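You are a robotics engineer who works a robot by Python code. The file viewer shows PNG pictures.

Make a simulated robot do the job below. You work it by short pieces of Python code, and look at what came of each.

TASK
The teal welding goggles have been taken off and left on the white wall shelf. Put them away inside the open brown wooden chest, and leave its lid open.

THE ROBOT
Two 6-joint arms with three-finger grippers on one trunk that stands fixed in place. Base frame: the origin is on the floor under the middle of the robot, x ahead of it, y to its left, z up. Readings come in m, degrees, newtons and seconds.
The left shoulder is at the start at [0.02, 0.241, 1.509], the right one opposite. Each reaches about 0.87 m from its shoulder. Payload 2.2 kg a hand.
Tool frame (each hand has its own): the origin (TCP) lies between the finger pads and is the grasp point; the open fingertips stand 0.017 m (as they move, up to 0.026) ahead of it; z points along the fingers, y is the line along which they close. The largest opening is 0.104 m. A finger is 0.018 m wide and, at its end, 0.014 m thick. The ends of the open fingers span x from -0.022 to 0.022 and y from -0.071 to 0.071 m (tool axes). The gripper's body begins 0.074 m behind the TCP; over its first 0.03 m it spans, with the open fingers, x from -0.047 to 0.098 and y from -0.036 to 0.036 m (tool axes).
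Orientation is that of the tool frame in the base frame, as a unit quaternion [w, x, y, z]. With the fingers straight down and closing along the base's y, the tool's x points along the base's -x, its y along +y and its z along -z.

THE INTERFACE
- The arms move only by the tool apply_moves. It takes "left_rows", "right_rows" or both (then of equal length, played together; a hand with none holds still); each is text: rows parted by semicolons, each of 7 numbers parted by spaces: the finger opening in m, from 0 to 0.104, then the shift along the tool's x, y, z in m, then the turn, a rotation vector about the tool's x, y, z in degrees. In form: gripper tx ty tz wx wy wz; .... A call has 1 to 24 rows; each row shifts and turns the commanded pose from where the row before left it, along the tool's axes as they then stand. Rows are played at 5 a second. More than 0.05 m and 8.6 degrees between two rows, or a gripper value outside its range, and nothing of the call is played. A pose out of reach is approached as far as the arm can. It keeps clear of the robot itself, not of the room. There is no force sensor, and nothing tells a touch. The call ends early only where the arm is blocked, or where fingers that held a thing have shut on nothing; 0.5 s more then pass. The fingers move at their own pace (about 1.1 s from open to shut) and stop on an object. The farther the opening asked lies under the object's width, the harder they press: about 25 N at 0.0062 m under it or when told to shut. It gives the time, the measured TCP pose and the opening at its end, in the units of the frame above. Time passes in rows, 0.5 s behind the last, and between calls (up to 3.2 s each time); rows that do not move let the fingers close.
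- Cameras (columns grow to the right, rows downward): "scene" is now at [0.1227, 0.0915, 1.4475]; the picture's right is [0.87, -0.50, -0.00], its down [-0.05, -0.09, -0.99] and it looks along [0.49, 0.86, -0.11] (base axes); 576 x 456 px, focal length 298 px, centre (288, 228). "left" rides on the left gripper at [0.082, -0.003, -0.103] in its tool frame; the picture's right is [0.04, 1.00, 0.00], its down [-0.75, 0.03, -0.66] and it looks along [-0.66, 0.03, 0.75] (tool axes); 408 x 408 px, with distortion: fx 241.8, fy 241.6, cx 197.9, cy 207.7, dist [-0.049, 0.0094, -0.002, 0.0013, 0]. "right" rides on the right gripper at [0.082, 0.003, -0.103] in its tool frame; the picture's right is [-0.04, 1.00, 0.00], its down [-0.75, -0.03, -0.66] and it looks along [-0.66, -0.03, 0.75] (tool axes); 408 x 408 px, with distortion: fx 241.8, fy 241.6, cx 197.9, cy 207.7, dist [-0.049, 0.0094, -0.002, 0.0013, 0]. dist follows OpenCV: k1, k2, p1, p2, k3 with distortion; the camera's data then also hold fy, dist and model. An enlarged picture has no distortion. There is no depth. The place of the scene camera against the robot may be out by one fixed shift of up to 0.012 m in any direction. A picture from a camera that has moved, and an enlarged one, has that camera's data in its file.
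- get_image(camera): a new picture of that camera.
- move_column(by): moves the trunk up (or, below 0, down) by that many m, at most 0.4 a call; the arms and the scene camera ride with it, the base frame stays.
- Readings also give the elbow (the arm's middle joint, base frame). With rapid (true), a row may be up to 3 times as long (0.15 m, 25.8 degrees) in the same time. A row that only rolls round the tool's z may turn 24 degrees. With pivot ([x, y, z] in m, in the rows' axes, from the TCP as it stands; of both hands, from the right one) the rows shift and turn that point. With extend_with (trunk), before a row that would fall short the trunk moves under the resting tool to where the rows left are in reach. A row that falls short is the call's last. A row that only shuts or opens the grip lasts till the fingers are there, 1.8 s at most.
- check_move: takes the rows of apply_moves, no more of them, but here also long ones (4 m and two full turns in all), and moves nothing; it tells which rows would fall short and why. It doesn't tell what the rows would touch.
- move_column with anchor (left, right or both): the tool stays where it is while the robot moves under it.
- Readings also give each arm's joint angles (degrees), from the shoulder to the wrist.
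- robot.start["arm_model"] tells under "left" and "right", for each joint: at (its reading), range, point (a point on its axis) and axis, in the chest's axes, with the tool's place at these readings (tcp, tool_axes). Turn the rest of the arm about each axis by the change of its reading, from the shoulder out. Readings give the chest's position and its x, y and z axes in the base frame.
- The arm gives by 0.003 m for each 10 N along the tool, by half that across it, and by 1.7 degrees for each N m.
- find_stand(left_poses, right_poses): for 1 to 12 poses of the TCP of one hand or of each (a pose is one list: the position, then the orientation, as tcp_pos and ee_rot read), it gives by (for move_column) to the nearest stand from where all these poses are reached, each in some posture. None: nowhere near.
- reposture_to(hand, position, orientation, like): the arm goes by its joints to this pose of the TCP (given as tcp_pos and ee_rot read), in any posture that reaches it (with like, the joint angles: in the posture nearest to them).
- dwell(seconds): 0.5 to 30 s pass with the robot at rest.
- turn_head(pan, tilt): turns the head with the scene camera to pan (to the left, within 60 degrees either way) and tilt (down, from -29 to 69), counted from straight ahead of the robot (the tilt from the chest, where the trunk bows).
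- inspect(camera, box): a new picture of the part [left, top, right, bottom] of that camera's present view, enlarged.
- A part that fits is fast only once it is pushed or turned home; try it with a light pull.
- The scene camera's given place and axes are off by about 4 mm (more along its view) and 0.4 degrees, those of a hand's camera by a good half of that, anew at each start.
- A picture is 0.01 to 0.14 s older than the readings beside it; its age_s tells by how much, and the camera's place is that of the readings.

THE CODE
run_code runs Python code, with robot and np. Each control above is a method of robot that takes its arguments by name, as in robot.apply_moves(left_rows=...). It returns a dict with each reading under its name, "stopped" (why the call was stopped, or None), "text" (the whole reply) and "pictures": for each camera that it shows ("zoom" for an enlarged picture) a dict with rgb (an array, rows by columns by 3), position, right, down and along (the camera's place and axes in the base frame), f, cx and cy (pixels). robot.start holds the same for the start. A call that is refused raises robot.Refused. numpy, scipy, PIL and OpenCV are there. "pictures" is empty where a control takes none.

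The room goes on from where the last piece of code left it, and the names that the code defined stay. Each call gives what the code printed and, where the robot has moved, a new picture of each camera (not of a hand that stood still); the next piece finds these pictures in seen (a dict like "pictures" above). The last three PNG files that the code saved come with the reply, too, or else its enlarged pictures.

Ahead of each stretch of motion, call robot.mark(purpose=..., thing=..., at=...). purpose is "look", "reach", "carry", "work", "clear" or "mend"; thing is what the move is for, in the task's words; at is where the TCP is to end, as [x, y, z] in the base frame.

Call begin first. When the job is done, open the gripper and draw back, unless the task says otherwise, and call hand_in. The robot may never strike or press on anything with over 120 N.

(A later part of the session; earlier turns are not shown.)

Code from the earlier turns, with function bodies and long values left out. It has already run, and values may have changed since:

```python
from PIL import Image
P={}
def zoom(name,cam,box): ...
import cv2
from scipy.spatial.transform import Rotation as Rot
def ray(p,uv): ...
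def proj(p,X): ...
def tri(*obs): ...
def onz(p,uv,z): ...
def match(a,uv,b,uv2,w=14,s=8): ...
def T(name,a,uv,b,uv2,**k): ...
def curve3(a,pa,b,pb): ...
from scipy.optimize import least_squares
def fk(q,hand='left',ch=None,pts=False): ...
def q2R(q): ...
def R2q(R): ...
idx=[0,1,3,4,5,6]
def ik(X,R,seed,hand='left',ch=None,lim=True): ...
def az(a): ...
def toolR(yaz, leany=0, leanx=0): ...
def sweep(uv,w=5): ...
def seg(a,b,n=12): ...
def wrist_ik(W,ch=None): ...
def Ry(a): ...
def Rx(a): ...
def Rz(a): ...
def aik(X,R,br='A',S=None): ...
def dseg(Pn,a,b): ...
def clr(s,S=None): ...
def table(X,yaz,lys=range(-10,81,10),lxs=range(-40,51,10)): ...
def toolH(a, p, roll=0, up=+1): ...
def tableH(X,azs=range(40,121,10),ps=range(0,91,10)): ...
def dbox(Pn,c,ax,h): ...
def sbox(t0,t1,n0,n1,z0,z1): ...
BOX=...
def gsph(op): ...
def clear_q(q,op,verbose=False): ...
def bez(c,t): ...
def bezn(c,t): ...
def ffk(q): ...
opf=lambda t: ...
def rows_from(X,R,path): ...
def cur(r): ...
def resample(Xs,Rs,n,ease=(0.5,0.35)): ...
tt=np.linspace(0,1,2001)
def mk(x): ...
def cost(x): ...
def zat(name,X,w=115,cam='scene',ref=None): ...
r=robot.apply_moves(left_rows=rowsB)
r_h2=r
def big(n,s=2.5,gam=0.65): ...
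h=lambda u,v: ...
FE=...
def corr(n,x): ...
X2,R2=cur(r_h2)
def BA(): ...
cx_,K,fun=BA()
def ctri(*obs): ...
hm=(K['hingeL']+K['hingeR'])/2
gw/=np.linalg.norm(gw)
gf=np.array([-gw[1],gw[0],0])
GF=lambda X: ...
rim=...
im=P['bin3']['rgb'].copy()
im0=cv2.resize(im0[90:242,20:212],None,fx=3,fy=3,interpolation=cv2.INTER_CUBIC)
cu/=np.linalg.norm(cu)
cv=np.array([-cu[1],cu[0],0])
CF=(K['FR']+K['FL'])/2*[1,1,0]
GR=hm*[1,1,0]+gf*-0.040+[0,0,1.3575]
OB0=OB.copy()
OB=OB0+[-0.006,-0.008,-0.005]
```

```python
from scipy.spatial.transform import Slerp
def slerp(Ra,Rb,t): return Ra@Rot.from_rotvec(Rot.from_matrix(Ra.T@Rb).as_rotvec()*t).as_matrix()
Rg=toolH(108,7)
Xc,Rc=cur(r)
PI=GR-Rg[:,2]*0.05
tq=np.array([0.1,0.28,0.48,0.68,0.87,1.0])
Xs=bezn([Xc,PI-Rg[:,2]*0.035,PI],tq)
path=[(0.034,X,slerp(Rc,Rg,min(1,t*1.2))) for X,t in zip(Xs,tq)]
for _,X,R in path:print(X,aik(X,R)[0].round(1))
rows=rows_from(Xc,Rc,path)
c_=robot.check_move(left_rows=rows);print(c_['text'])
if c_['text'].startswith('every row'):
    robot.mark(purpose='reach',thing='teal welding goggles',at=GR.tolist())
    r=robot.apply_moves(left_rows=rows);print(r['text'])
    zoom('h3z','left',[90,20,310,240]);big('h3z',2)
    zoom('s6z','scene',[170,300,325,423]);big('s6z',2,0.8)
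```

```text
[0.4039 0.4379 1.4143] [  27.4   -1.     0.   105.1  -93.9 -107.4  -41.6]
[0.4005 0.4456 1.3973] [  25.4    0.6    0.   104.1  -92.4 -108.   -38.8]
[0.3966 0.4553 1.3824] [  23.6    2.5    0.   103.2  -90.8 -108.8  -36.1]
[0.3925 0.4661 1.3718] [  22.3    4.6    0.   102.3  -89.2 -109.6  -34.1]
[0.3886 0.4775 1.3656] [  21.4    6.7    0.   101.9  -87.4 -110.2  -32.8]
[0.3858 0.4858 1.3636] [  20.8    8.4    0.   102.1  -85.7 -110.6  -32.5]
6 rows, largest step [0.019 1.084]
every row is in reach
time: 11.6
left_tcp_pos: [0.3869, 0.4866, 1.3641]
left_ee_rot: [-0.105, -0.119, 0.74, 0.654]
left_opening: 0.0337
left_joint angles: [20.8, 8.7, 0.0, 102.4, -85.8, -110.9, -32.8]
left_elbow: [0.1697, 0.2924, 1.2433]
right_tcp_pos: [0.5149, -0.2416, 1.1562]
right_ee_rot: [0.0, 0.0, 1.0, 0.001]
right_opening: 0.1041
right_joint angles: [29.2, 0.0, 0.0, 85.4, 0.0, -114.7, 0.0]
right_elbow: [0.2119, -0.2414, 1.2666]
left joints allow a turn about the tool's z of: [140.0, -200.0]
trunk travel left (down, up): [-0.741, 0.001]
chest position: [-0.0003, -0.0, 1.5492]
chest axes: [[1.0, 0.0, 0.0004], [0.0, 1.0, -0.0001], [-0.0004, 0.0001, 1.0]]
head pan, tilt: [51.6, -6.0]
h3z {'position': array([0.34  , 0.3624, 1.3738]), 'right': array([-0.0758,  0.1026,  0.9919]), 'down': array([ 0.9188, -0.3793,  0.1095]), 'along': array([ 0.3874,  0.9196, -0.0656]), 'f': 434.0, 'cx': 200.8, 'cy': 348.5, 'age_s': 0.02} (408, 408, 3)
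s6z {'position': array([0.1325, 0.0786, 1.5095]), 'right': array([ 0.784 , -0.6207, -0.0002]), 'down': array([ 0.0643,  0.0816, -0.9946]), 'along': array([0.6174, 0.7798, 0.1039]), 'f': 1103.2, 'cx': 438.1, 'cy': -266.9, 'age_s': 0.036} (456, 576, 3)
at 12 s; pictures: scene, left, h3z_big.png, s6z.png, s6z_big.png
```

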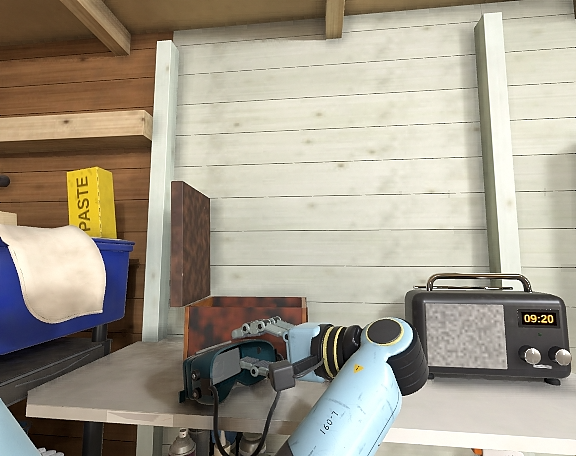

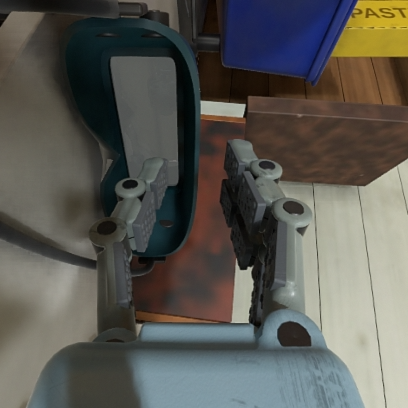

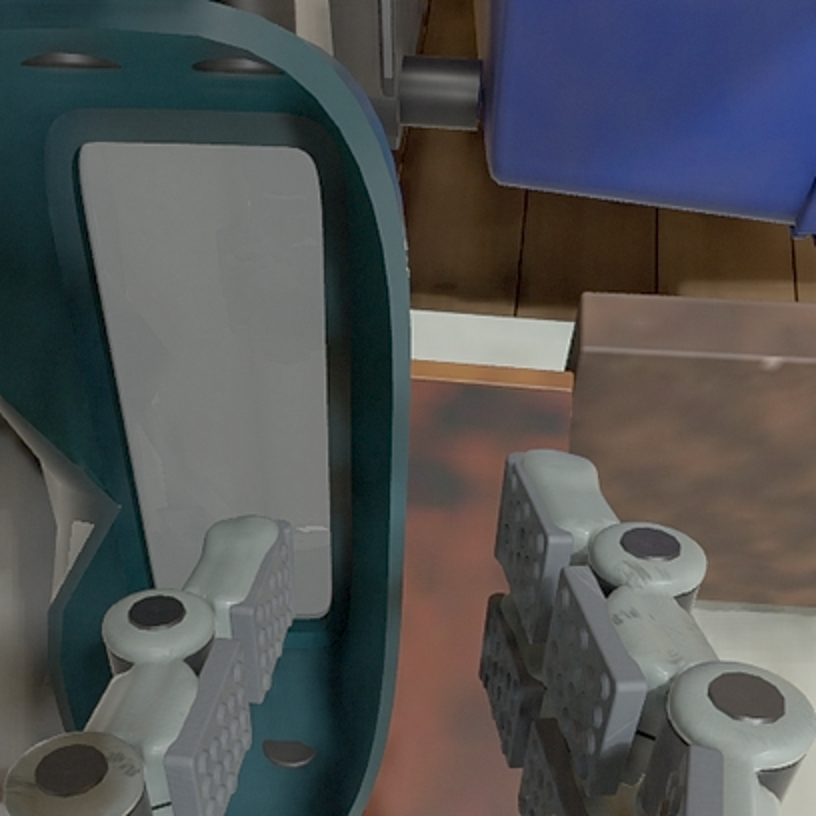

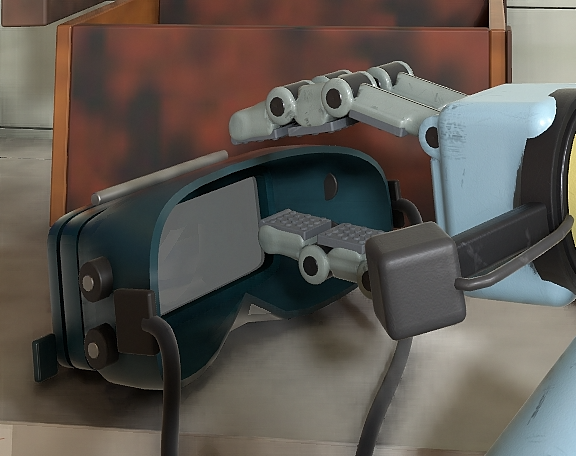

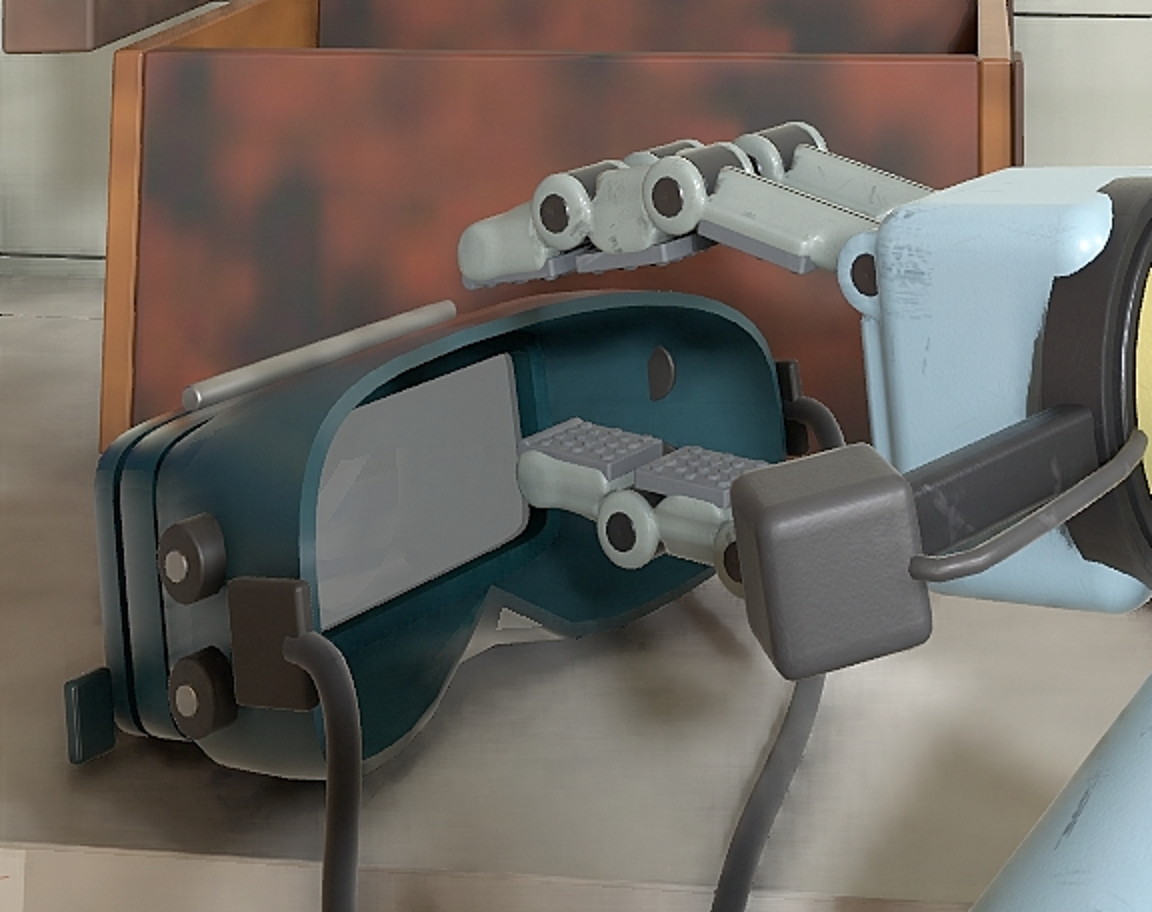

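```python
r_h3=r;X3,R3=cur(r)
kh=corr('h3z',cx_);ks=corr('s6z',cx_)
for n in ['nose','lensTR','vent1','FL']:print(n,proj(kh,K[n])*2+.5)
for n in ['hingeL','hingeR','rivet1','rivet2']:print(n,proj(ks,K[n])*2+.5)
print('lensBL',GF(ctri(('h2g',h(299,115)),('h3z',h(82,146)))))
print('nose',GF(ctri(('h2g',h(335,423)),('h3z',h(121,509)))))
print('lensTR',GF(ctri(('h2g',h(552,551)),('h3z',h(329,615)))))
print('ld',R3.T@(ctri(('s6z',h(621,531)),('h3z',h(157,610)))-X3))
print('ud',R3.T@(ctri(('s6z',h(553,213)),('h3z',h(651,544)))-X3))
print('lower tip',R3.T@(ctri(('s6z',h(521,443)),('h3z',h(290,523)))-X3))
print('upper tip',R3.T@(ctri(('s6z',h(465,287)),('h3z',h(509,455)))-X3))
def onplane(p,uv,X0,n):
    o,d=ray(p,uv);return o+d*((X0-o)@n)/(d@n)
for uv in [(407,440),(391,440)]:
    for v in (420,440,460,480): print(uv[0],v,GF(onplane(kh,h(uv[0],v),hm,gw)))
for f in (-0.010,-0.014,-0.018):
    print(f,GF(onplane(kh,h(352,400),hm+gf*f,gf)),GF(onplane(kh,h(190,110),hm+gf*f,gf)),GF(onplane(corr('h2g',cx_),h(480,574),hm+gf*f,gf)),GF(onplane(corr('h2g',cx_),h(350,85),hm+gf*f,gf)),GF(onplane(ks,h(547,400),hm+gf*f,gf)))
```

```text
nose [[123.8795 498.8019]]
lensTR [[327.5109 607.9786]]
vent1 [[291.3426 745.4786]]
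FL [[574.7561 387.217 ]]
hingeL [[190.5328 398.1533]]
hingeR [[449.7026 310.423 ]]
rivet1 [[174.901  567.2529]]
rivet2 [[185.4031 701.2284]]
lensBL [-0.0497 -0.0107  1.2955]
nose [-0.0001 -0.0534  1.31  ]
lensTR [ 0.049  -0.0148  1.3403]
ld [ 0.0076 -0.033   0.0002]
ud [ 0.0224  0.0335 -0.0015]
lower tip [ 0.0072 -0.0171  0.0267]
upper tip [0.0206 0.0177 0.0266]
407 420 [ 0.     -0.0068  1.3569]
407 440 [-0.     -0.0166  1.358 ]
407 460 [ 0.     -0.0256  1.3591]
407 480 [ 0.     -0.034   1.3601]
391 420 [-0.     -0.0075  1.3535]
391 440 [-0.     -0.0173  1.3547]
391 460 [ 0.     -0.0263  1.3559]
391 480 [-0.     -0.0346  1.357 ]
-0.01 [-0.0048 -0.01    1.3452] [-0.0552 -0.01    1.3161] [ 0.0624 -0.01    1.3133] [-0.0566 -0.01    1.3096] [ 0.0654 -0.01    1.3245]
-0.014 [-0.0065 -0.014   1.3459] [-0.0558 -0.014   1.3174] [ 0.0598 -0.014   1.3155] [-0.0571 -0.014   1.3119] [ 0.0607 -0.014   1.3264]
-0.018 [-0.0083 -0.018   1.3465] [-0.0564 -0.018   1.3187] [ 0.0572 -0.018   1.3178] [-0.0576 -0.018   1.3142] [ 0.0561 -0.018   1.3283]
at 12 s; pictures: none, as the robot has not moved
```

```python
GR=hm*[1,1,0]+gf*-0.043+[0,0,1.3575]
Xc,Rc=cur(r)
path=[(op,Xc+(GR-Xc)*t,Rc) for op,t in [(0.034,0.2),(0.030,0.47),(0.026,0.72),(0.026,0.9),(0.026,1)]]
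rows=rows_from(Xc,Rc,path)
c_=robot.check_move(left_rows=rows);print(c_['text'])
if c_['text'].startswith('every row'):
    robot.mark(purpose='reach',thing='teal welding goggles',at=GR.tolist())
    r=robot.apply_moves(left_rows=rows);print(r['text'])
    zoom('h4z','left',[90,60,310,280]);big('h4z',2)
    zoom('s7z','scene',[170,300,325,423]);big('s7z',2,0.8)
    for uv in [(88,283),(93,349),(95,199)]:print(uv,match('s6z',uv,'s7z',uv))
```

```text
5 rows, largest step [0.013 0.   ]
every row is in reach
time: 13.0
left_tcp_pos: [0.3712, 0.5309, 1.3586]
left_ee_rot: [-0.106, -0.119, 0.739, 0.654]
left_opening: 0.0258
left_joint angles: [18.0, 17.3, 0.0, 103.3, -76.6, -113.2, -30.6]
left_elbow: [0.1515, 0.3434, 1.2484]
right_tcp_pos: [0.5149, -0.2416, 1.1561]
right_ee_rot: [0.0, 0.0, 1.0, 0.001]
right_opening: 0.1041
right_joint angles: [29.2, 0.0, 0.0, 85.4, -0.1, -114.7, 0.0]
right_elbow: [0.2119, -0.2414, 1.2666]
left joints allow a turn about the tool's z of: [140.0, -200.0]
trunk travel left (down, up): [-0.741, 0.001]
chest position: [-0.0002, -0.0, 1.5492]
chest axes: [[1.0, 0.0, 0.0004], [0.0, 1.0, -0.0001], [-0.0004, 0.0001, 1.0]]
head pan, tilt: [51.6, -6.0]
h4z {'position': array([0.3253, 0.4065, 1.3666]), 'right': array([-0.0735,  0.1029,  0.9919]), 'down': array([ 0.9198, -0.3774,  0.1073]), 'along': array([ 0.3853,  0.9204, -0.067 ]), 'f': 437.6, 'cx': 200.6, 'cy': 274.1, 'age_s': 0.019} (408, 408, 3)
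s7z {'position': array([0.1326, 0.0786, 1.5095]), 'right': array([ 0.784 , -0.6207, -0.0003]), 'down': array([ 0.0643,  0.0816, -0.9946]), 'along': array([0.6174, 0.7798, 0.1039]), 'f': 1103.2, 'cx': 438.1, 'cy': -266.9, 'age_s': 0.036} (456, 576, 3)
(88, 283) (array([ 87.7273, 283.0909]), 0.9193695783615112)
(93, 349) (array([ 92.6364, 349.1818]), 0.911827564239502)
(95, 199) (array([ 94.8182, 199.    ]), 0.9702136516571045)
at 13 s; pictures: scene, left, h4z_big.png, s7z.png, s7z_big.png
```

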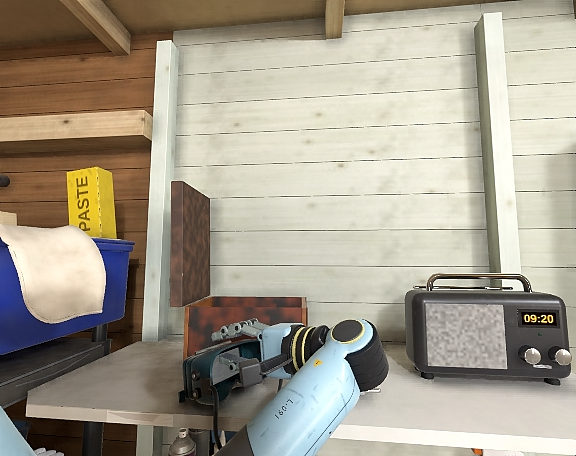

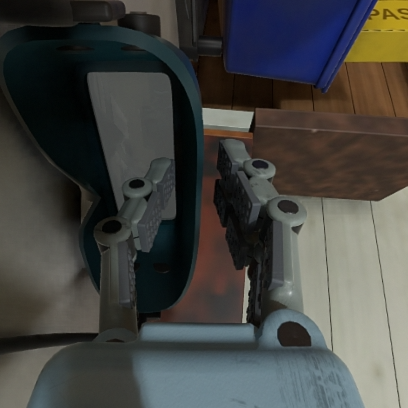

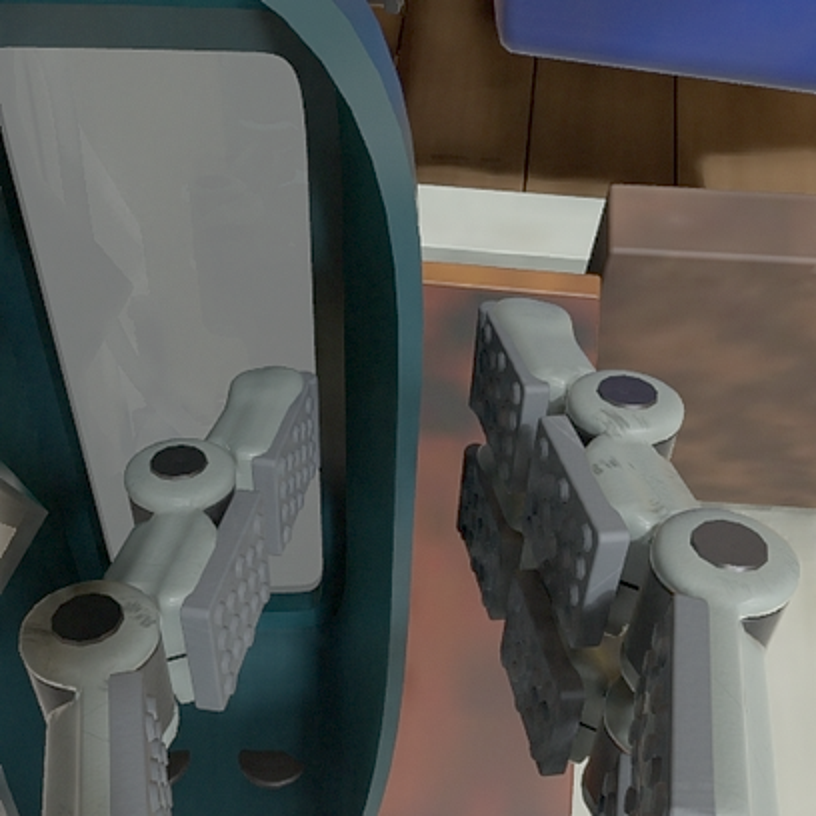

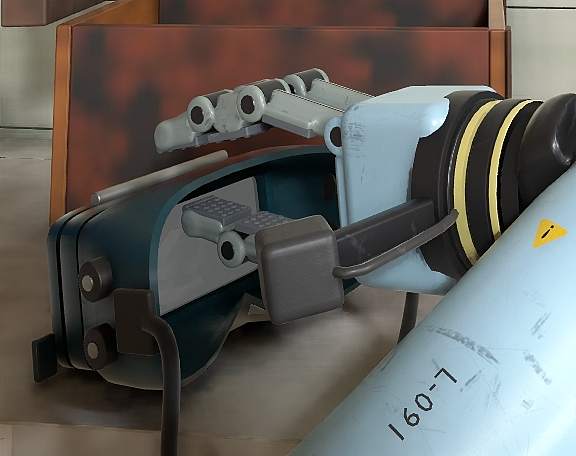

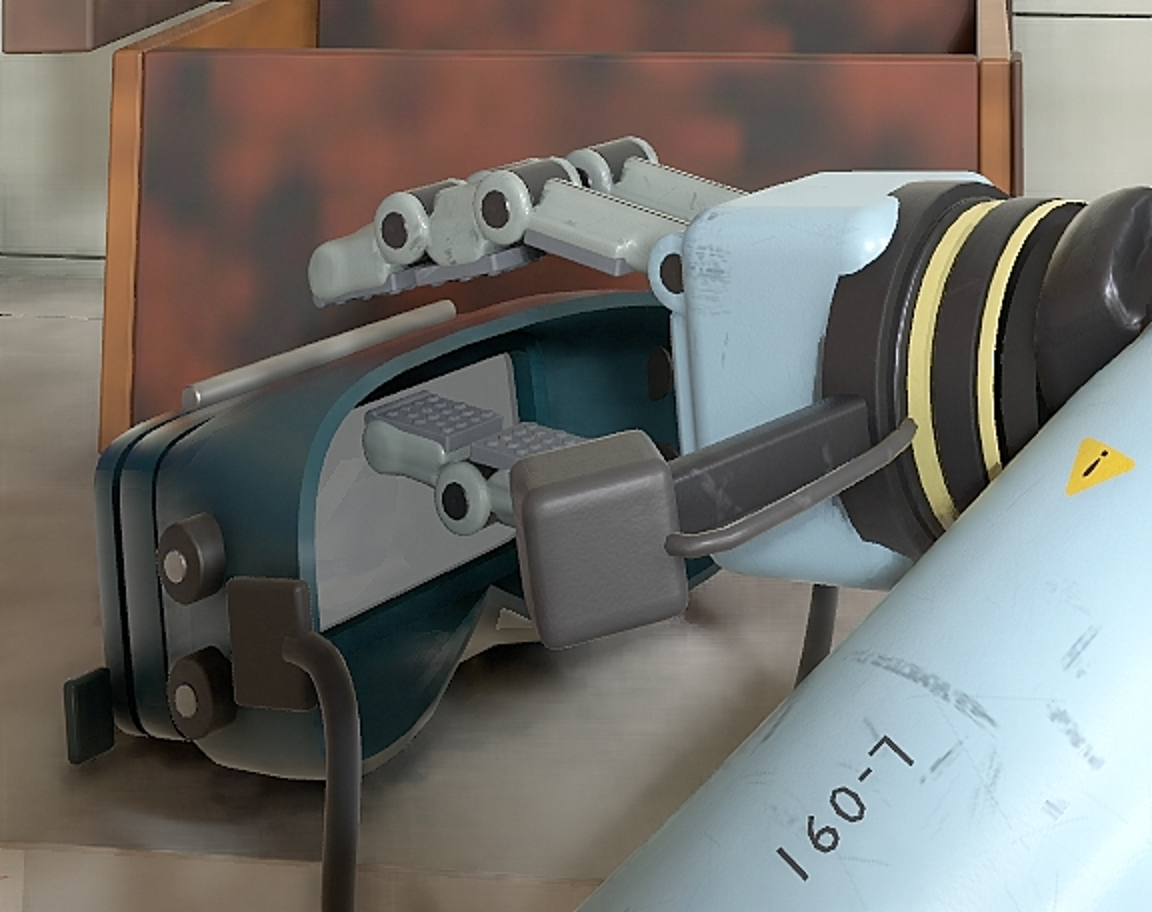

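```python
robot.mark(purpose='reach',thing='teal welding goggles',at=(GR+[0,0,0.003]).tolist())
r=robot.apply_moves(left_rows='0.014 0 0.002 0 0 0 0; 0 0 0 0 0 0 0');print(r['text'])
zoom('h5z','left',[0,0,340,340]);big('h5z',2)
zoom('s8z','scene',[170,300,325,423]);big('s8z',2,0.8)
```

```text
time: 14.4
left_tcp_pos: [0.3701, 0.5308, 1.3604]
left_ee_rot: [-0.106, -0.119, 0.74, 0.654]
left_opening: 0.0073
left_joint angles: [18.1, 17.5, 0.0, 103.7, -76.6, -113.4, -31.0]
left_elbow: [0.1512, 0.3427, 1.2453]
right_tcp_pos: [0.5149, -0.2413, 1.1562]
right_ee_rot: [0.0, 0.0, 1.0, 0.001]
right_opening: 0.1041
right_joint angles: [29.2, -0.1, 0.0, 85.4, -0.1, -114.7, 0.0]
right_elbow: [0.2119, -0.2414, 1.2666]
left joints allow a turn about the tool's z of: [140.0, -200.0]
trunk travel left (down, up): [-0.741, 0.001]
chest position: [-0.0003, 0.0003, 1.5492]
chest axes: [[1.0, 0.0, 0.0004], [0.0, 1.0, -0.0003], [-0.0004, 0.0003, 1.0]]
head pan, tilt: [51.6, -6.0]
h5z {'position': array([0.326 , 0.4069, 1.3688]), 'right': array([-0.0758,  0.1024,  0.9919]), 'down': array([ 0.9192, -0.3785,  0.1093]), 'along': array([ 0.3866,  0.9199, -0.0655]), 'f': 275.6, 'cx': 239.1, 'cy': 249.0, 'age_s': 0.053} (408, 408, 3)
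s8z {'position': array([0.1325, 0.0789, 1.5094]), 'right': array([ 0.784 , -0.6207, -0.0001]), 'down': array([ 0.0643,  0.0814, -0.9946]), 'along': array([0.6174, 0.7798, 0.1037]), 'f': 1103.2, 'cx': 438.1, 'cy': -266.9, 'age_s': 0.035} (456, 576, 3)
at 14 s; pictures: scene, left, h5z_big.png, s8z.png, s8z_big.png
```

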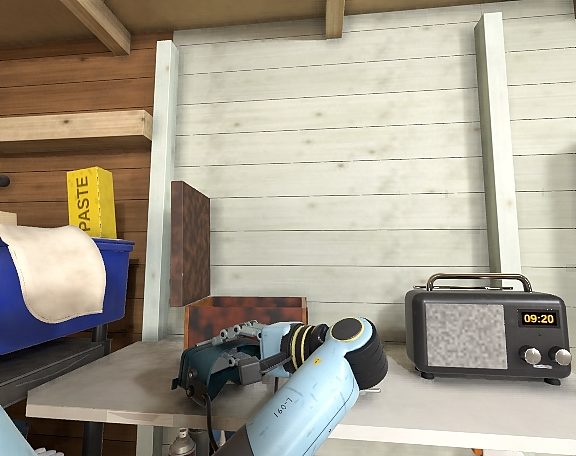

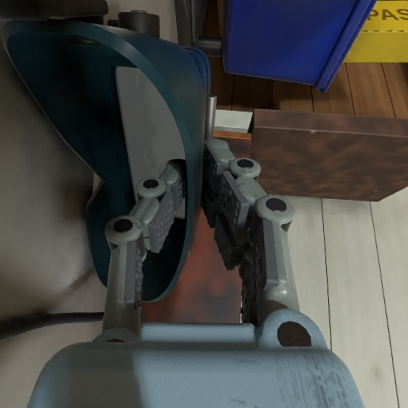

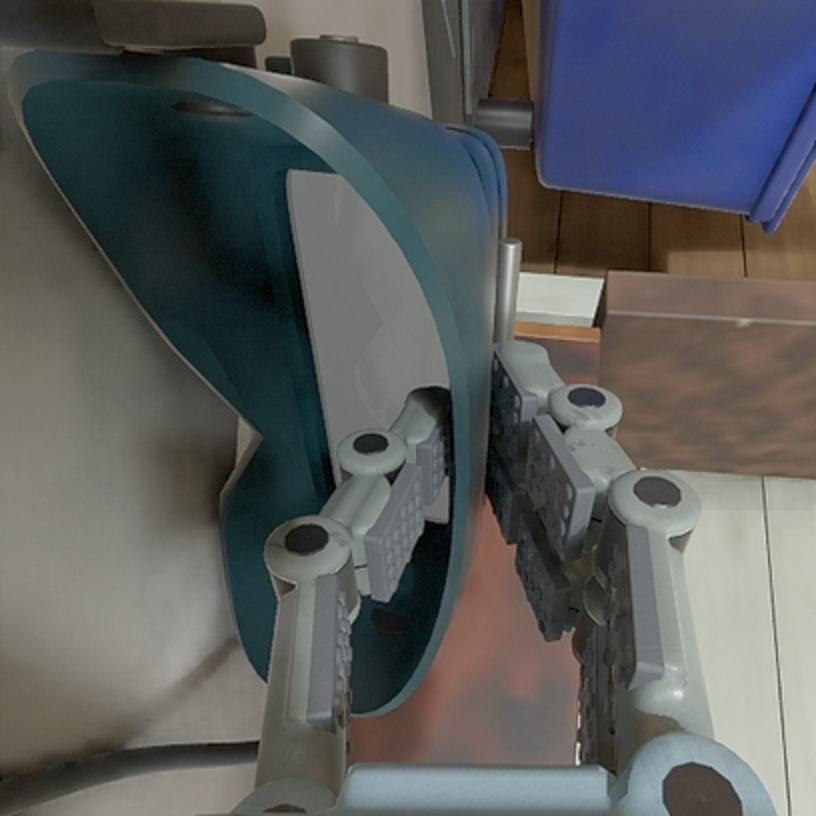

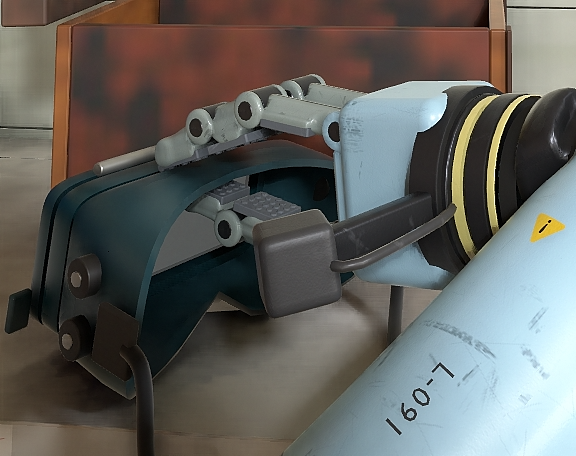

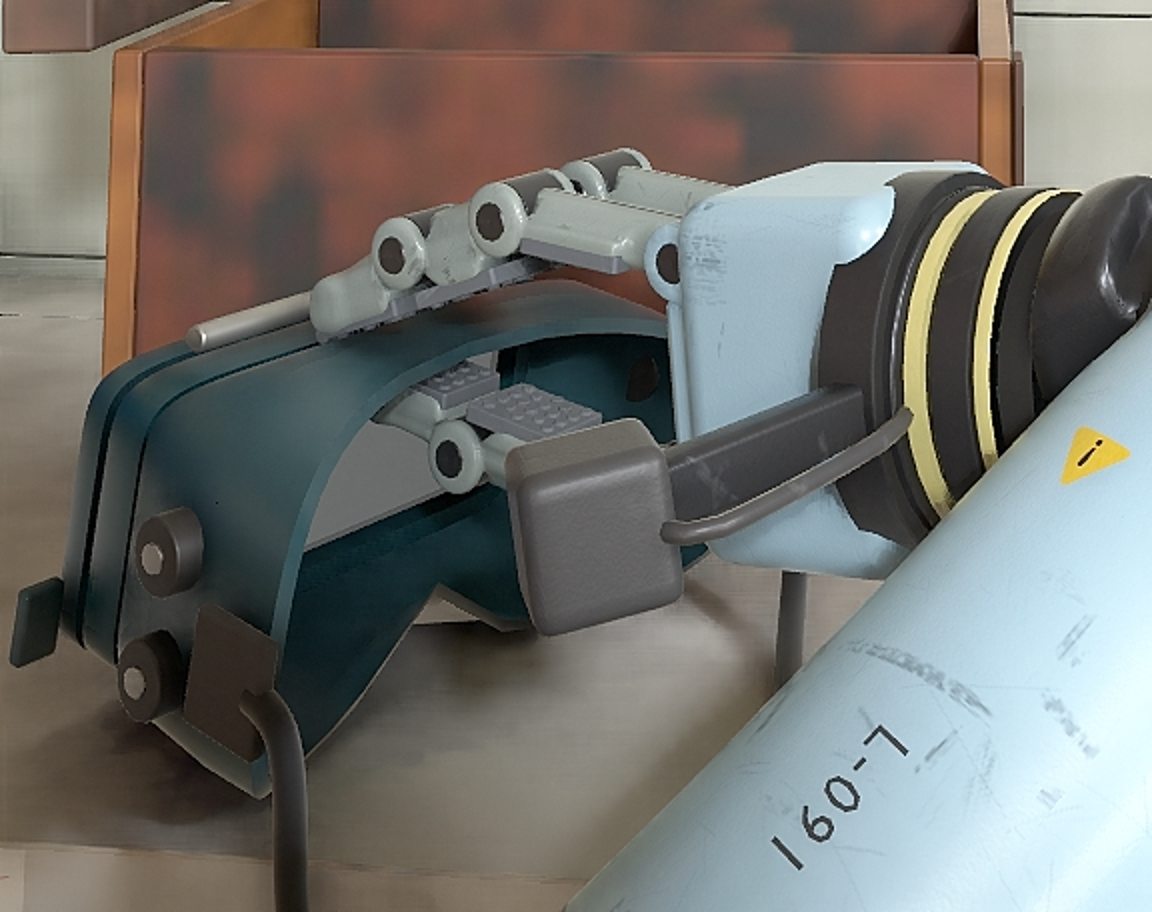

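```python
# goggle model in rest frame (gw,gf,z), origin hinge middle
AGm=np.stack([gw,gf,[0,0,1]],1)
GM={n:AGm.T@(K[n]-hm) for n in ['hingeL','hingeR','vent1','vent2','nose','lensTR','lensBR','rivet1','rivet2','strapR','strapL','tab']}
GM['lensBL']=np.array([-0.051,-0.015,1.2975-hm[2]])
hull=np.array([[0.061,0.010,1.345],[0.061,0.002,1.288],[0.072,0.0,1.29],[0.078,-0.04,1.336],[0.082,-0.083,1.33],[0.06,-0.07,1.291],[0.05,-0.035,1.286],[0.06,-0.06,1.36],[0.04,0.0,1.354]])-[0,0,hm[2]]
hull=np.vstack([hull,hull*[-1,1,1]])
def gpose(obs,R0,t0):
    def f(x):
        R=Rot.from_rotvec(x[:3]).as_matrix()@R0
        return np.concatenate([proj(corr(c,cx_),R@GM[n]+t0+x[3:])[0]-uv for c,n,uv in obs])
    s=least_squares(f,np.zeros(6),loss='soft_l1');print('res',s.fun.round(1))
    return Rot.from_rotvec(s.x[:3]).as_matrix()@R0,t0+s.x[3:]
Ro,to=gpose([('s8z','hingeL',h(196,338)),('s8z','rivet1',h(151,559)),('s8z','rivet2',h(134,683)),('s8z','tab',h(36,622)),('s8z','nose',h(439,574)),('s8z','strapL',h(247,704)),('s8z','vent1',h(642,379)),
 ('h5z','hingeL',h(511,241)),('h5z','nose',h(263,437)),('h5z','vent1',h(388,620)),('h5z','lensBL',h(288,172)),('h5z','lensTR',h(447,521))],AGm,hm)
print(Rot.from_matrix(AGm.T@Ro).as_rotvec(degrees=True),to-hm)
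Xc,Rc=cur(r);Rin=Rc.T@Ro;tin=Rc.T@(to-Xc);print(tin)
CFr=lambda X:np.stack([(X-CF)@cu,(X-CF)@cv,X[...,2]],-1)
print(CFr(hull@Ro.T+to))
```

```text
res [ 1.1  1.  -0.   1.2 -0.1 -0.3  2.2  0.3 -0.2  4.8 -0.1 -0.9  1.3 -0.1
  0.   0.   1.9 -2.4  0.4 -0.9  1.  -0.3  0.3 -0.3]
[19.4047 -0.2584 -1.2037] [0.0021 0.0009 0.0113]
[-0.0028  0.0068  0.0416]
[[-0.0135 -0.0278  1.36  ]
 [-0.0231 -0.0218  1.3036]
 [-0.0152 -0.0138  1.3048]
 [ 0.033  -0.0367  1.3349]
 [ 0.0679 -0.0537  1.315 ]
 [ 0.0348 -0.059   1.2825]
 [ 0.0001 -0.0492  1.2894]
 [ 0.0463 -0.0662  1.3509]
 [-0.014  -0.0522  1.3652]
 [-0.0779 -0.1314  1.3599]
 [-0.0876 -0.1254  1.3035]
 [-0.0912 -0.1361  1.3047]
 [-0.0494 -0.1692  1.3348]
 [-0.0187 -0.1929  1.3149]
 [-0.0285 -0.1609  1.2824]
 [-0.0527 -0.1341  1.2893]
 [-0.0171 -0.1681  1.3508]
 [-0.0563 -0.1202  1.3651]]
at 14 s; pictures: none, as the robot has not moved
```

```python
Xc,Rc=cur(r)
def par2(v): return v[:3],toolH(v[3],v[4])
c1=[np.r_[Xc,108,7],np.r_[Xc+[0.0,-0.015,0.07],107,6.5],np.r_[0.372,0.52,1.51,99,7],np.r_[0.40,0.548,1.555,90,10]]
w=np.array([.35,.7,1,1,1,1,1,1,.75,.4]);tq=np.cumsum(w)/w.sum()
path=[]
for v in bezn(c1,tq):
    X,R=par2(v);s=aik(X,R);Hc=CFr((hull@Rin.T+tin)@R.T+X);print(v.round(3),s[0].round(0),round(clr(s),3),'front s',Hc[:,1].max().round(3),'low',Hc[:,2].min().round(3));path.append((0,X,R))
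rows=rows_from(Xc,Rc,path)
c_=robot.check_move(left_rows=rows);print(c_['text'])
if c_['text'].startswith('every row'):
    robot.mark(purpose='carry',thing='teal welding goggles',at=[0.526,0.685,1.383])
    r=robot.apply_moves(left_rows=rows);print(r['text'])
    zoom('s9z','scene',[130,130,380,328]);big('s9z',2,0.8)
```

```text
[  0.37    0.529   1.369 107.834   6.942] [  19.   17.    0.  105.  -77. -113.  -32.] 0.286 front s -0.015 low 1.291
[  0.37    0.526   1.388 107.284   6.86 ] [  20.   17.    0.  107.  -78. -113.  -36.] 0.285 front s -0.017 low 1.31
[  0.371   0.523   1.414 106.031   6.836] [  22.   17.    0.  109.  -79. -112.  -41.] 0.284 front s -0.018 low 1.336
[  0.372   0.522   1.44  104.288   6.934] [  24.   18.    0.  112.  -79. -111.  -45.] 0.281 front s -0.018 low 1.362
[  0.374   0.523   1.466 102.118   7.172] [  26.   18.    0.  114.  -78. -111.  -50.] 0.277 front s -0.016 low 1.388
[ 0.378  0.526  1.49  99.589  7.564] [  29.   20.    0.  116.  -76. -110.  -54.] 0.27 front s -0.012 low 1.412
[ 0.383  0.531  1.513 96.765  8.129] [  32.   21.    0.  117.  -72. -110.  -57.] 0.262 front s -0.005 low 1.435
[ 0.39   0.538  1.534 93.711  8.881] [  35.   23.    0.  118.  -68. -110.  -60.] 0.25 front s 0.003 low 1.456
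[ 0.396  0.544  1.548 91.309  9.579] [  37.   25.    0.  118.  -64. -110.  -61.] 0.239 front s 0.011 low 1.47
[ 0.4    0.548  1.555 90.    10.   ] [  38.   26.    0.  117.  -62. -110.  -62.] 0.232 front s 0.016 low 1.477
10 rows, largest step [0.026 3.145]
every row is in reach
time: 16.8
left_tcp_pos: [0.4001, 0.5484, 1.5539]
left_ee_rot: [0.0, 0.0, 0.766, 0.643]
left_opening: 0.0073
left_joint angles: [38.1, 25.8, 0.0, 117.6, -62.0, -110.5, -61.9]
left_elbow: [0.2331, 0.3904, 1.3259]
right_tcp_pos: [0.515, -0.2416, 1.156]
right_ee_rot: [0.0, 0.0, 1.0, 0.001]
right_opening: 0.1041
right_joint angles: [29.2, 0.0, 0.0, 85.4, -0.1, -114.7, 0.0]
right_elbow: [0.2119, -0.2414, 1.2666]
left joints allow a turn about the tool's z of: [110.0, -230.0]
trunk travel left (down, up): [-0.741, 0.001]
chest position: [-0.0, 0.0001, 1.5492]
chest axes: [[1.0, 0.0, 0.0002], [0.0, 1.0, -0.0001], [-0.0002, 0.0001, 1.0]]
head pan, tilt: [51.6, -6.0]
s9z {'position': array([0.1329, 0.0787, 1.5094]), 'right': array([ 0.784 , -0.6208, -0.0004]), 'down': array([ 0.0641,  0.0815, -0.9946]), 'along': array([0.6174, 0.7797, 0.1037]), 'f': 685.3, 'cx': 364.0, 'cy': 225.7, 'age_s': 0.018} (456, 576, 3)
at 17 s; pictures: scene, left, s9z.png, s9z_big.png
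```

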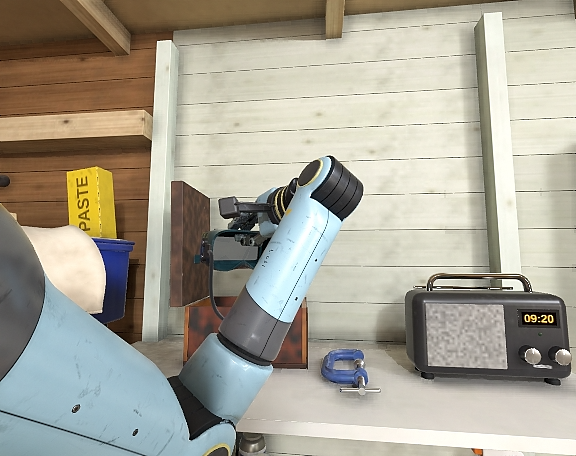

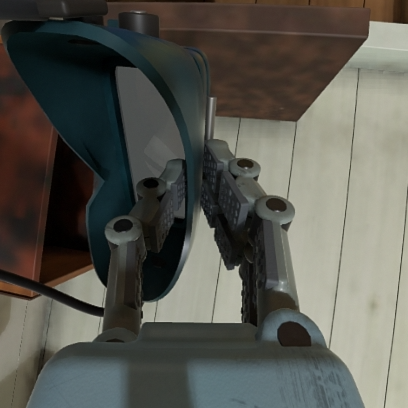

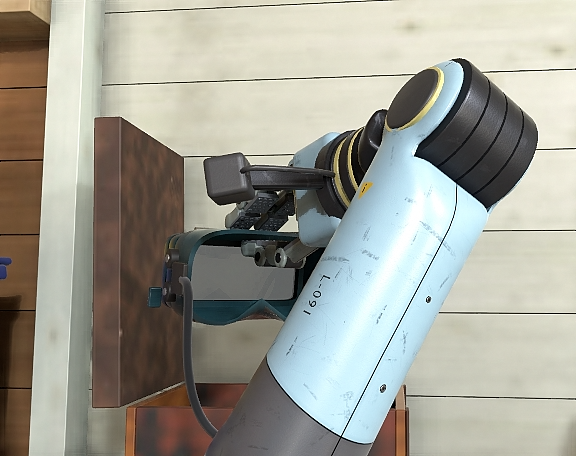

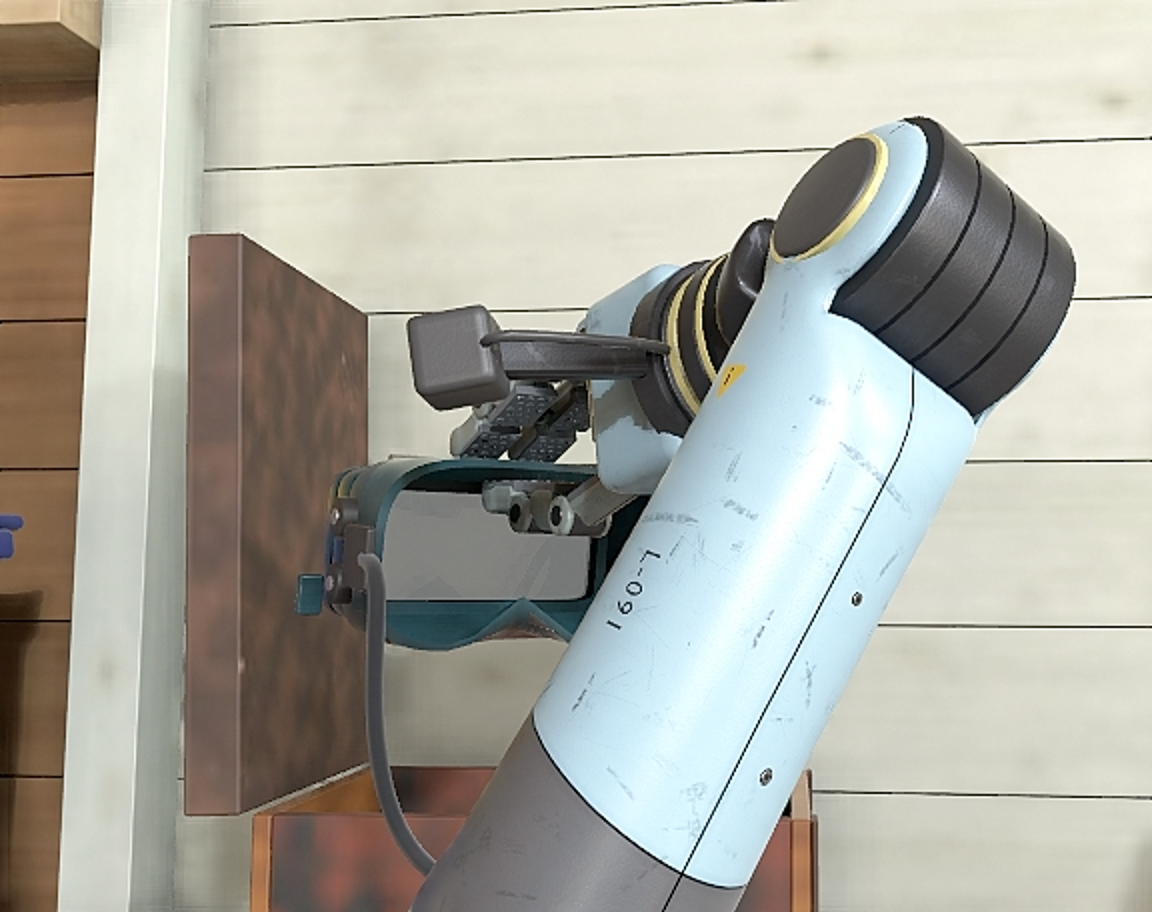

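```python
P['h6']=seen['left'];P['s9']=seen['scene'];r_h6=r
Xc,Rc=cur(r)
ks=corr('s9z',cx_)
for uv in [(370,560),(377,620),(376,720),(392,810)]:print('strap L',onplane(ks,h(*uv),Xc+Rc[:,0]*0.079,Rc[:,0])-Xc)
print('strap bottom',onplane(ks,h(480,890),Xc-az(90)*0.06,az(90))-Xc)
AC=np.stack([cu,cv,[0,0,1]],1)
def cbox(u0,u1,s0,s1,z0,z1): return (CF+cu*(u0+u1)/2+cv*(s0+s1)/2+[0,0,(z0+z1)/2],AC,np.array([u1-u0,s1-s0,z1-z0])/2)
WALL={'front':cbox(-.124,.124,0,0.01,1.286,1.403),'back':cbox(-.124,.124,0.166,0.176,1.286,1.403),'left':cbox(-.124,-.114,0,0.176,1.286,1.403),'right':cbox(.114,.126,0,0.176,1.286,1.403),'lid':cbox(-.15,-.122,0,0.176,1.403,1.66)}
Hin=hull@Rin.T+tin
body=np.array([[x,y,z] for x in np.linspace(-.047,.047,5) for y in(-.036,.036) for z in np.linspace(-.074,-.16,18)]+[[x,y,z] for x in(.07,.10) for y in(-.02,.015) for z in np.linspace(-.09,-.13,5)]+[[0,-.032,-.033]])
def report(v):
    X,R=par2(v);s=aik(X,R)
    Hw=Hin@R.T+X;Bw=body@R.T+X
    dg={k:dbox(Hw,*b).min() for k,b in WALL.items()};db={k:dbox(Bw,*b).min() for k,b in WALL.items()}
    arm=seg(s[4],s[2],15);da=min(dbox(arm,*b).min() for b in WALL.values());dsh=dbox(np.array([s[1],s[3],s[4]]),*BOX['shelf']).min()
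    print('us',CFr(X).round(3),v[3:].round(0),s[0][idx].round(0),'cloth %.3f arm-chest %.3f elbow-shelf %.3f'%(clr(s),da,dsh),'| gog',' '.join('%s %.3f'%(k[:3],d) for k,d in dg.items() if d<0.04),'low %.3f'%Hw[:,2].min(),'| body',' '.join('%s %.3f'%(k[:3],d) for k,d in db.items() if d<0.06))
def cp(u,s,z,a,p): return np.r_[CF+cu*u+cv*s+[0,0,z],a,p]
for v in [cp(.014,.108,1.383,59,44),cp(.014,.106,1.383,60,46),cp(.018,.108,1.383,58,46),cp(.018,.108,1.383,58,48)]:report(v)
X,R=par2(cp(.014,.108,1.383,59,46));print(CFr(Hin@R.T+X))
c2=[np.r_[Xc,90,10],cp(0.012,-0.03,1.61,78,14),cp(0.014,0.118,1.63,66,27),cp(0.014,0.112,1.515,63,33)]
for v in bezn(c2,np.linspace(0,1,13)):report(v)
```

```text
strap L [-0.079  -0.0336 -0.0406]
strap L [-0.079  -0.0405 -0.0604]
strap L [-0.079  -0.0419 -0.0929]
strap L [-0.079  -0.0558 -0.12  ]
strap bottom [-0.0494 -0.06   -0.1478]
us [0.014 0.108 1.383] [59. 44.] [ 34.  51.  85.  13. -89. -46.] cloth 0.072 arm-chest 0.126 elbow-shelf 0.106 | gog fro 0.036 bac 0.006 rig 0.009 low 1.298 | body fro 0.013 lef 0.050 rig 0.041 lid 0.046
us [0.014 0.106 1.383] [60. 46.] [ 35.  51.  84.  13. -91. -46.] cloth 0.075 arm-chest 0.127 elbow-shelf 0.105 | gog fro 0.032 bac 0.008 rig 0.008 low 1.298 | body fro 0.014 lef 0.053 rig 0.041 lid 0.047
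us [0.018 0.108 1.383] [58. 46.] [ 35.  51.  83.  14. -90. -48.] cloth 0.074 arm-chest 0.126 elbow-shelf 0.106 | gog fro 0.036 bac 0.008 rig 0.005 low 1.298 | body fro 0.016 lef 0.054 rig 0.039 lid 0.048
us [0.018 0.108 1.383] [58. 48.] [ 37.  51.  82.  15. -91. -49.] cloth 0.075 arm-chest 0.127 elbow-shelf 0.106 | gog fro 0.036 bac 0.009 rig 0.005 low 1.297 | body fro 0.019 lef 0.055 rig 0.040 lid 0.048
[[ 0.0705  0.1588  1.3494]
 [ 0.0749  0.1325  1.2984]
 [ 0.086   0.1331  1.301 ]
 [ 0.095   0.1119  1.3578]
 [ 0.1055  0.0705  1.3665]
 [ 0.0842  0.0663  1.3253]
 [ 0.0695  0.0957  1.3088]
 [ 0.0788  0.0984  1.387 ]
 [ 0.0507  0.1492  1.3611]
 [-0.05    0.1398  1.3487]
 [-0.0456  0.1135  1.2976]
 [-0.0563  0.1106  1.3001]
 [-0.0591  0.0876  1.3568]
 [-0.0565  0.045   1.3655]
 [-0.0343  0.0476  1.3245]
 [-0.0292  0.0801  1.3082]
 [-0.0398  0.0797  1.3862]
 [-0.0284  0.1367  1.3606]]
us [ 0.01  -0.077  1.554] [90. 10.] [  38.   26.  117.  -62. -111.  -62.] cloth 0.232 arm-chest 0.263 elbow-shelf 0.104 | gog  low 1.476 | body 
us [ 0.01  -0.063  1.567] [87. 11.] [  40.   29.  117.  -56. -111.  -62.] cloth 0.215 arm-chest 0.253 elbow-shelf 0.095 | gog  low 1.490 | body 
us [ 0.011 -0.046  1.578] [84. 13.] [  43.   32.  115.  -49. -111.  -62.] cloth 0.195 arm-chest 0.242 elbow-shelf 0.092 | gog  low 1.501 | body 
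us [ 0.011 -0.027  1.588] [81. 14.] [  45.   34.  112.  -42. -111.  -61.] cloth 0.176 arm-chest 0.231 elbow-shelf 0.094 | gog  low 1.511 | body 
us [ 0.012 -0.006  1.594] [78. 16.] [  47.   37.  109.  -36. -110.  -59.] cloth 0.159 arm-chest 0.221 elbow-shelf 0.101 | gog  low 1.518 | body 
us [0.012 0.016 1.598] [76. 19.] [  49.   39.  106.  -30. -109.  -58.] cloth 0.146 arm-chest 0.214 elbow-shelf 0.109 | gog  low 1.522 | body 
us [0.013 0.037 1.599] [73. 21.] [  51.   41.  102.  -24. -107.  -58.] cloth 0.135 arm-chest 0.208 elbow-shelf 0.116 | gog  low 1.522 | body 
us [0.013 0.058 1.596] [71. 23.] [  53.   42.   97.  -19. -104.  -57.] cloth 0.127 arm-chest 0.203 elbow-shelf 0.123 | gog  low 1.519 | body 
us [0.013 0.076 1.589] [69. 25.] [  54.   44.   94.  -15. -102.  -57.] cloth 0.120 arm-chest 0.198 elbow-shelf 0.128 | gog  low 1.511 | body 
us [0.014 0.092 1.577] [67. 27.] [  54.   45.   90.  -11. -100.  -57.] cloth 0.114 arm-chest 0.190 elbow-shelf 0.130 | gog  low 1.500 | body 
us [0.014 0.103 1.562] [65. 29.] [ 53.  46.  88.  -8. -98. -56.] cloth 0.107 arm-chest 0.180 elbow-shelf 0.129 | gog  low 1.484 | body lid 0.058
us [0.014 0.11  1.541] [64. 31.] [ 51.  47.  87.  -4. -97. -55.] cloth 0.098 arm-chest 0.172 elbow-shelf 0.126 | gog  low 1.462 | body lid 0.056
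us [0.014 0.112 1.515] [63. 33.] [ 48.  48.  87.  -1. -95. -53.] cloth 0.089 arm-chest 0.166 elbow-shelf 0.119 | gog bac 0.034 low 1.435 | body lid 0.054
at 17 s; pictures: none, as the robot has not moved
```

```python
c2=[np.r_[Xc,90,10],cp(0.008,-0.03,1.585,78,13),cp(0.008,0.118,1.605,65,28),cp(0.008,0.113,1.505,62,34)]
V=bezn(c2,tt);F=[par2(v) for v in V];ii=resample([f[0] for f in F],[f[1] for f in F],13,ease=(0.4,0.3))
for i in ii:report(V[i])
rows=rows_from(Xc,Rc,[(0,*F[i]) for i in ii])
c_=robot.check_move(left_rows=rows);print(c_['text'])
if c_['text'].startswith('every row'):
    robot.mark(purpose='carry',thing='teal welding goggles',at=cp(.008,.106,1.383,0,0)[:3].tolist())
    r=robot.apply_moves(left_rows=rows);print(r['text'])
    zoom('s10z','scene',[140,190,360,364]);big('s10z',2,0.8)
    P['h7']=robot.get_image(camera='left')['pictures']['left'];big('h7',2,0.55)
```

```text
length in full rows 4.84338870767468
us [ 0.01  -0.071  1.558] [89. 10.] [  38.   27.  117.  -59. -111.  -61.] cloth 0.223 arm-chest 0.259 elbow-shelf 0.100 | gog  low 1.480 | body 
us [ 0.009 -0.057  1.564] [86. 11.] [  40.   30.  117.  -53. -111.  -61.] cloth 0.204 arm-chest 0.250 elbow-shelf 0.094 | gog  low 1.487 | body 
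us [ 0.009 -0.037  1.571] [83. 13.] [  41.   34.  115.  -45. -111.  -59.] cloth 0.180 arm-chest 0.238 elbow-shelf 0.091 | gog  low 1.494 | body 
us [ 0.009 -0.016  1.576] [79. 15.] [  43.   38.  112.  -37. -111.  -57.] cloth 0.157 arm-chest 0.227 elbow-shelf 0.093 | gog  low 1.499 | body 
us [0.008 0.005 1.578] [77. 17.] [  45.   40.  109.  -30. -110.  -55.] cloth 0.138 arm-chest 0.218 elbow-shelf 0.099 | gog  low 1.502 | body 
us [0.008 0.027 1.579] [74. 20.] [  46.   43.  105.  -23. -108.  -54.] cloth 0.123 arm-chest 0.210 elbow-shelf 0.107 | gog  low 1.503 | body 
us [0.008 0.048 1.577] [71. 22.] [  48.   45.  101.  -18. -105.  -54.] cloth 0.111 arm-chest 0.204 elbow-shelf 0.114 | gog  low 1.501 | body 
us [0.008 0.069 1.572] [69. 25.] [  49.   46.   97.  -13. -103.  -54.] cloth 0.103 arm-chest 0.197 elbow-shelf 0.120 | gog  low 1.495 | body 
us [0.008 0.088 1.562] [66. 28.] [  50.   47.   93.   -8. -100.  -54.] cloth 0.096 arm-chest 0.184 elbow-shelf 0.124 | gog  low 1.484 | body lid 0.056
us [0.008 0.103 1.546] [64. 30.] [ 50.  48.  89.  -4. -98. -54.] cloth 0.090 arm-chest 0.172 elbow-shelf 0.126 | gog  low 1.468 | body lid 0.051
us [0.008 0.111 1.527] [63. 32.] [ 49.  49.  87.  -0. -96. -53.] cloth 0.083 arm-chest 0.163 elbow-shelf 0.124 | gog  low 1.447 | body lid 0.048
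us [0.008 0.113 1.511] [62. 34.] [ 47.  50.  87.   2. -95. -52.] cloth 0.078 arm-chest 0.159 elbow-shelf 0.121 | gog bac 0.030 low 1.431 | body lid 0.047
us [0.008 0.113 1.505] [62. 34.] [ 46.  50.  87.   3. -95. -52.] cloth 0.076 arm-chest 0.157 elbow-shelf 0.120 | gog bac 0.024 low 1.425 | body lid 0.046
13 rows, largest step [0.022 3.709]
every row is in reach
time: 21.5
left_tcp_pos: [0.5199, 0.6954, 1.5074]
left_ee_rot: [0.114, 0.213, 0.855, 0.458]
left_opening: 0.0073
left_joint angles: [45.3, 50.7, 0.0, 88.3, 2.9, -95.1, -51.5]
left_elbow: [0.1957, 0.5087, 1.4182]
right_tcp_pos: [0.5151, -0.2413, 1.1561]
right_ee_rot: [0.0, 0.0, 1.0, 0.001]
right_opening: 0.1041
right_joint angles: [29.2, 0.0, 0.0, 85.4, -0.1, -114.7, 0.0]
right_elbow: [0.2119, -0.2414, 1.2666]
left joints allow a turn about the tool's z of: [120.0, -220.0]
trunk travel left (down, up): [-0.741, 0.001]
chest position: [-0.0, 0.0004, 1.5492]
chest axes: [[1.0, 0.0, 0.0002], [0.0, 1.0, -0.0003], [-0.0002, 0.0003, 1.0]]
head pan, tilt: [51.6, -6.0]
s10z {'position': array([0.1328, 0.0789, 1.5094]), 'right': array([ 0.784 , -0.6207, -0.0003]), 'down': array([ 0.0641,  0.0814, -0.9946]), 'along': array([0.6174, 0.7798, 0.1036]), 'f': 779.1, 'cx': 387.5, 'cy': 99.7, 'age_s': 0.051} (456, 576, 3)
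at 22 s; pictures: scene, left, s10z.png, s10z_big.png, h7_big.png
```

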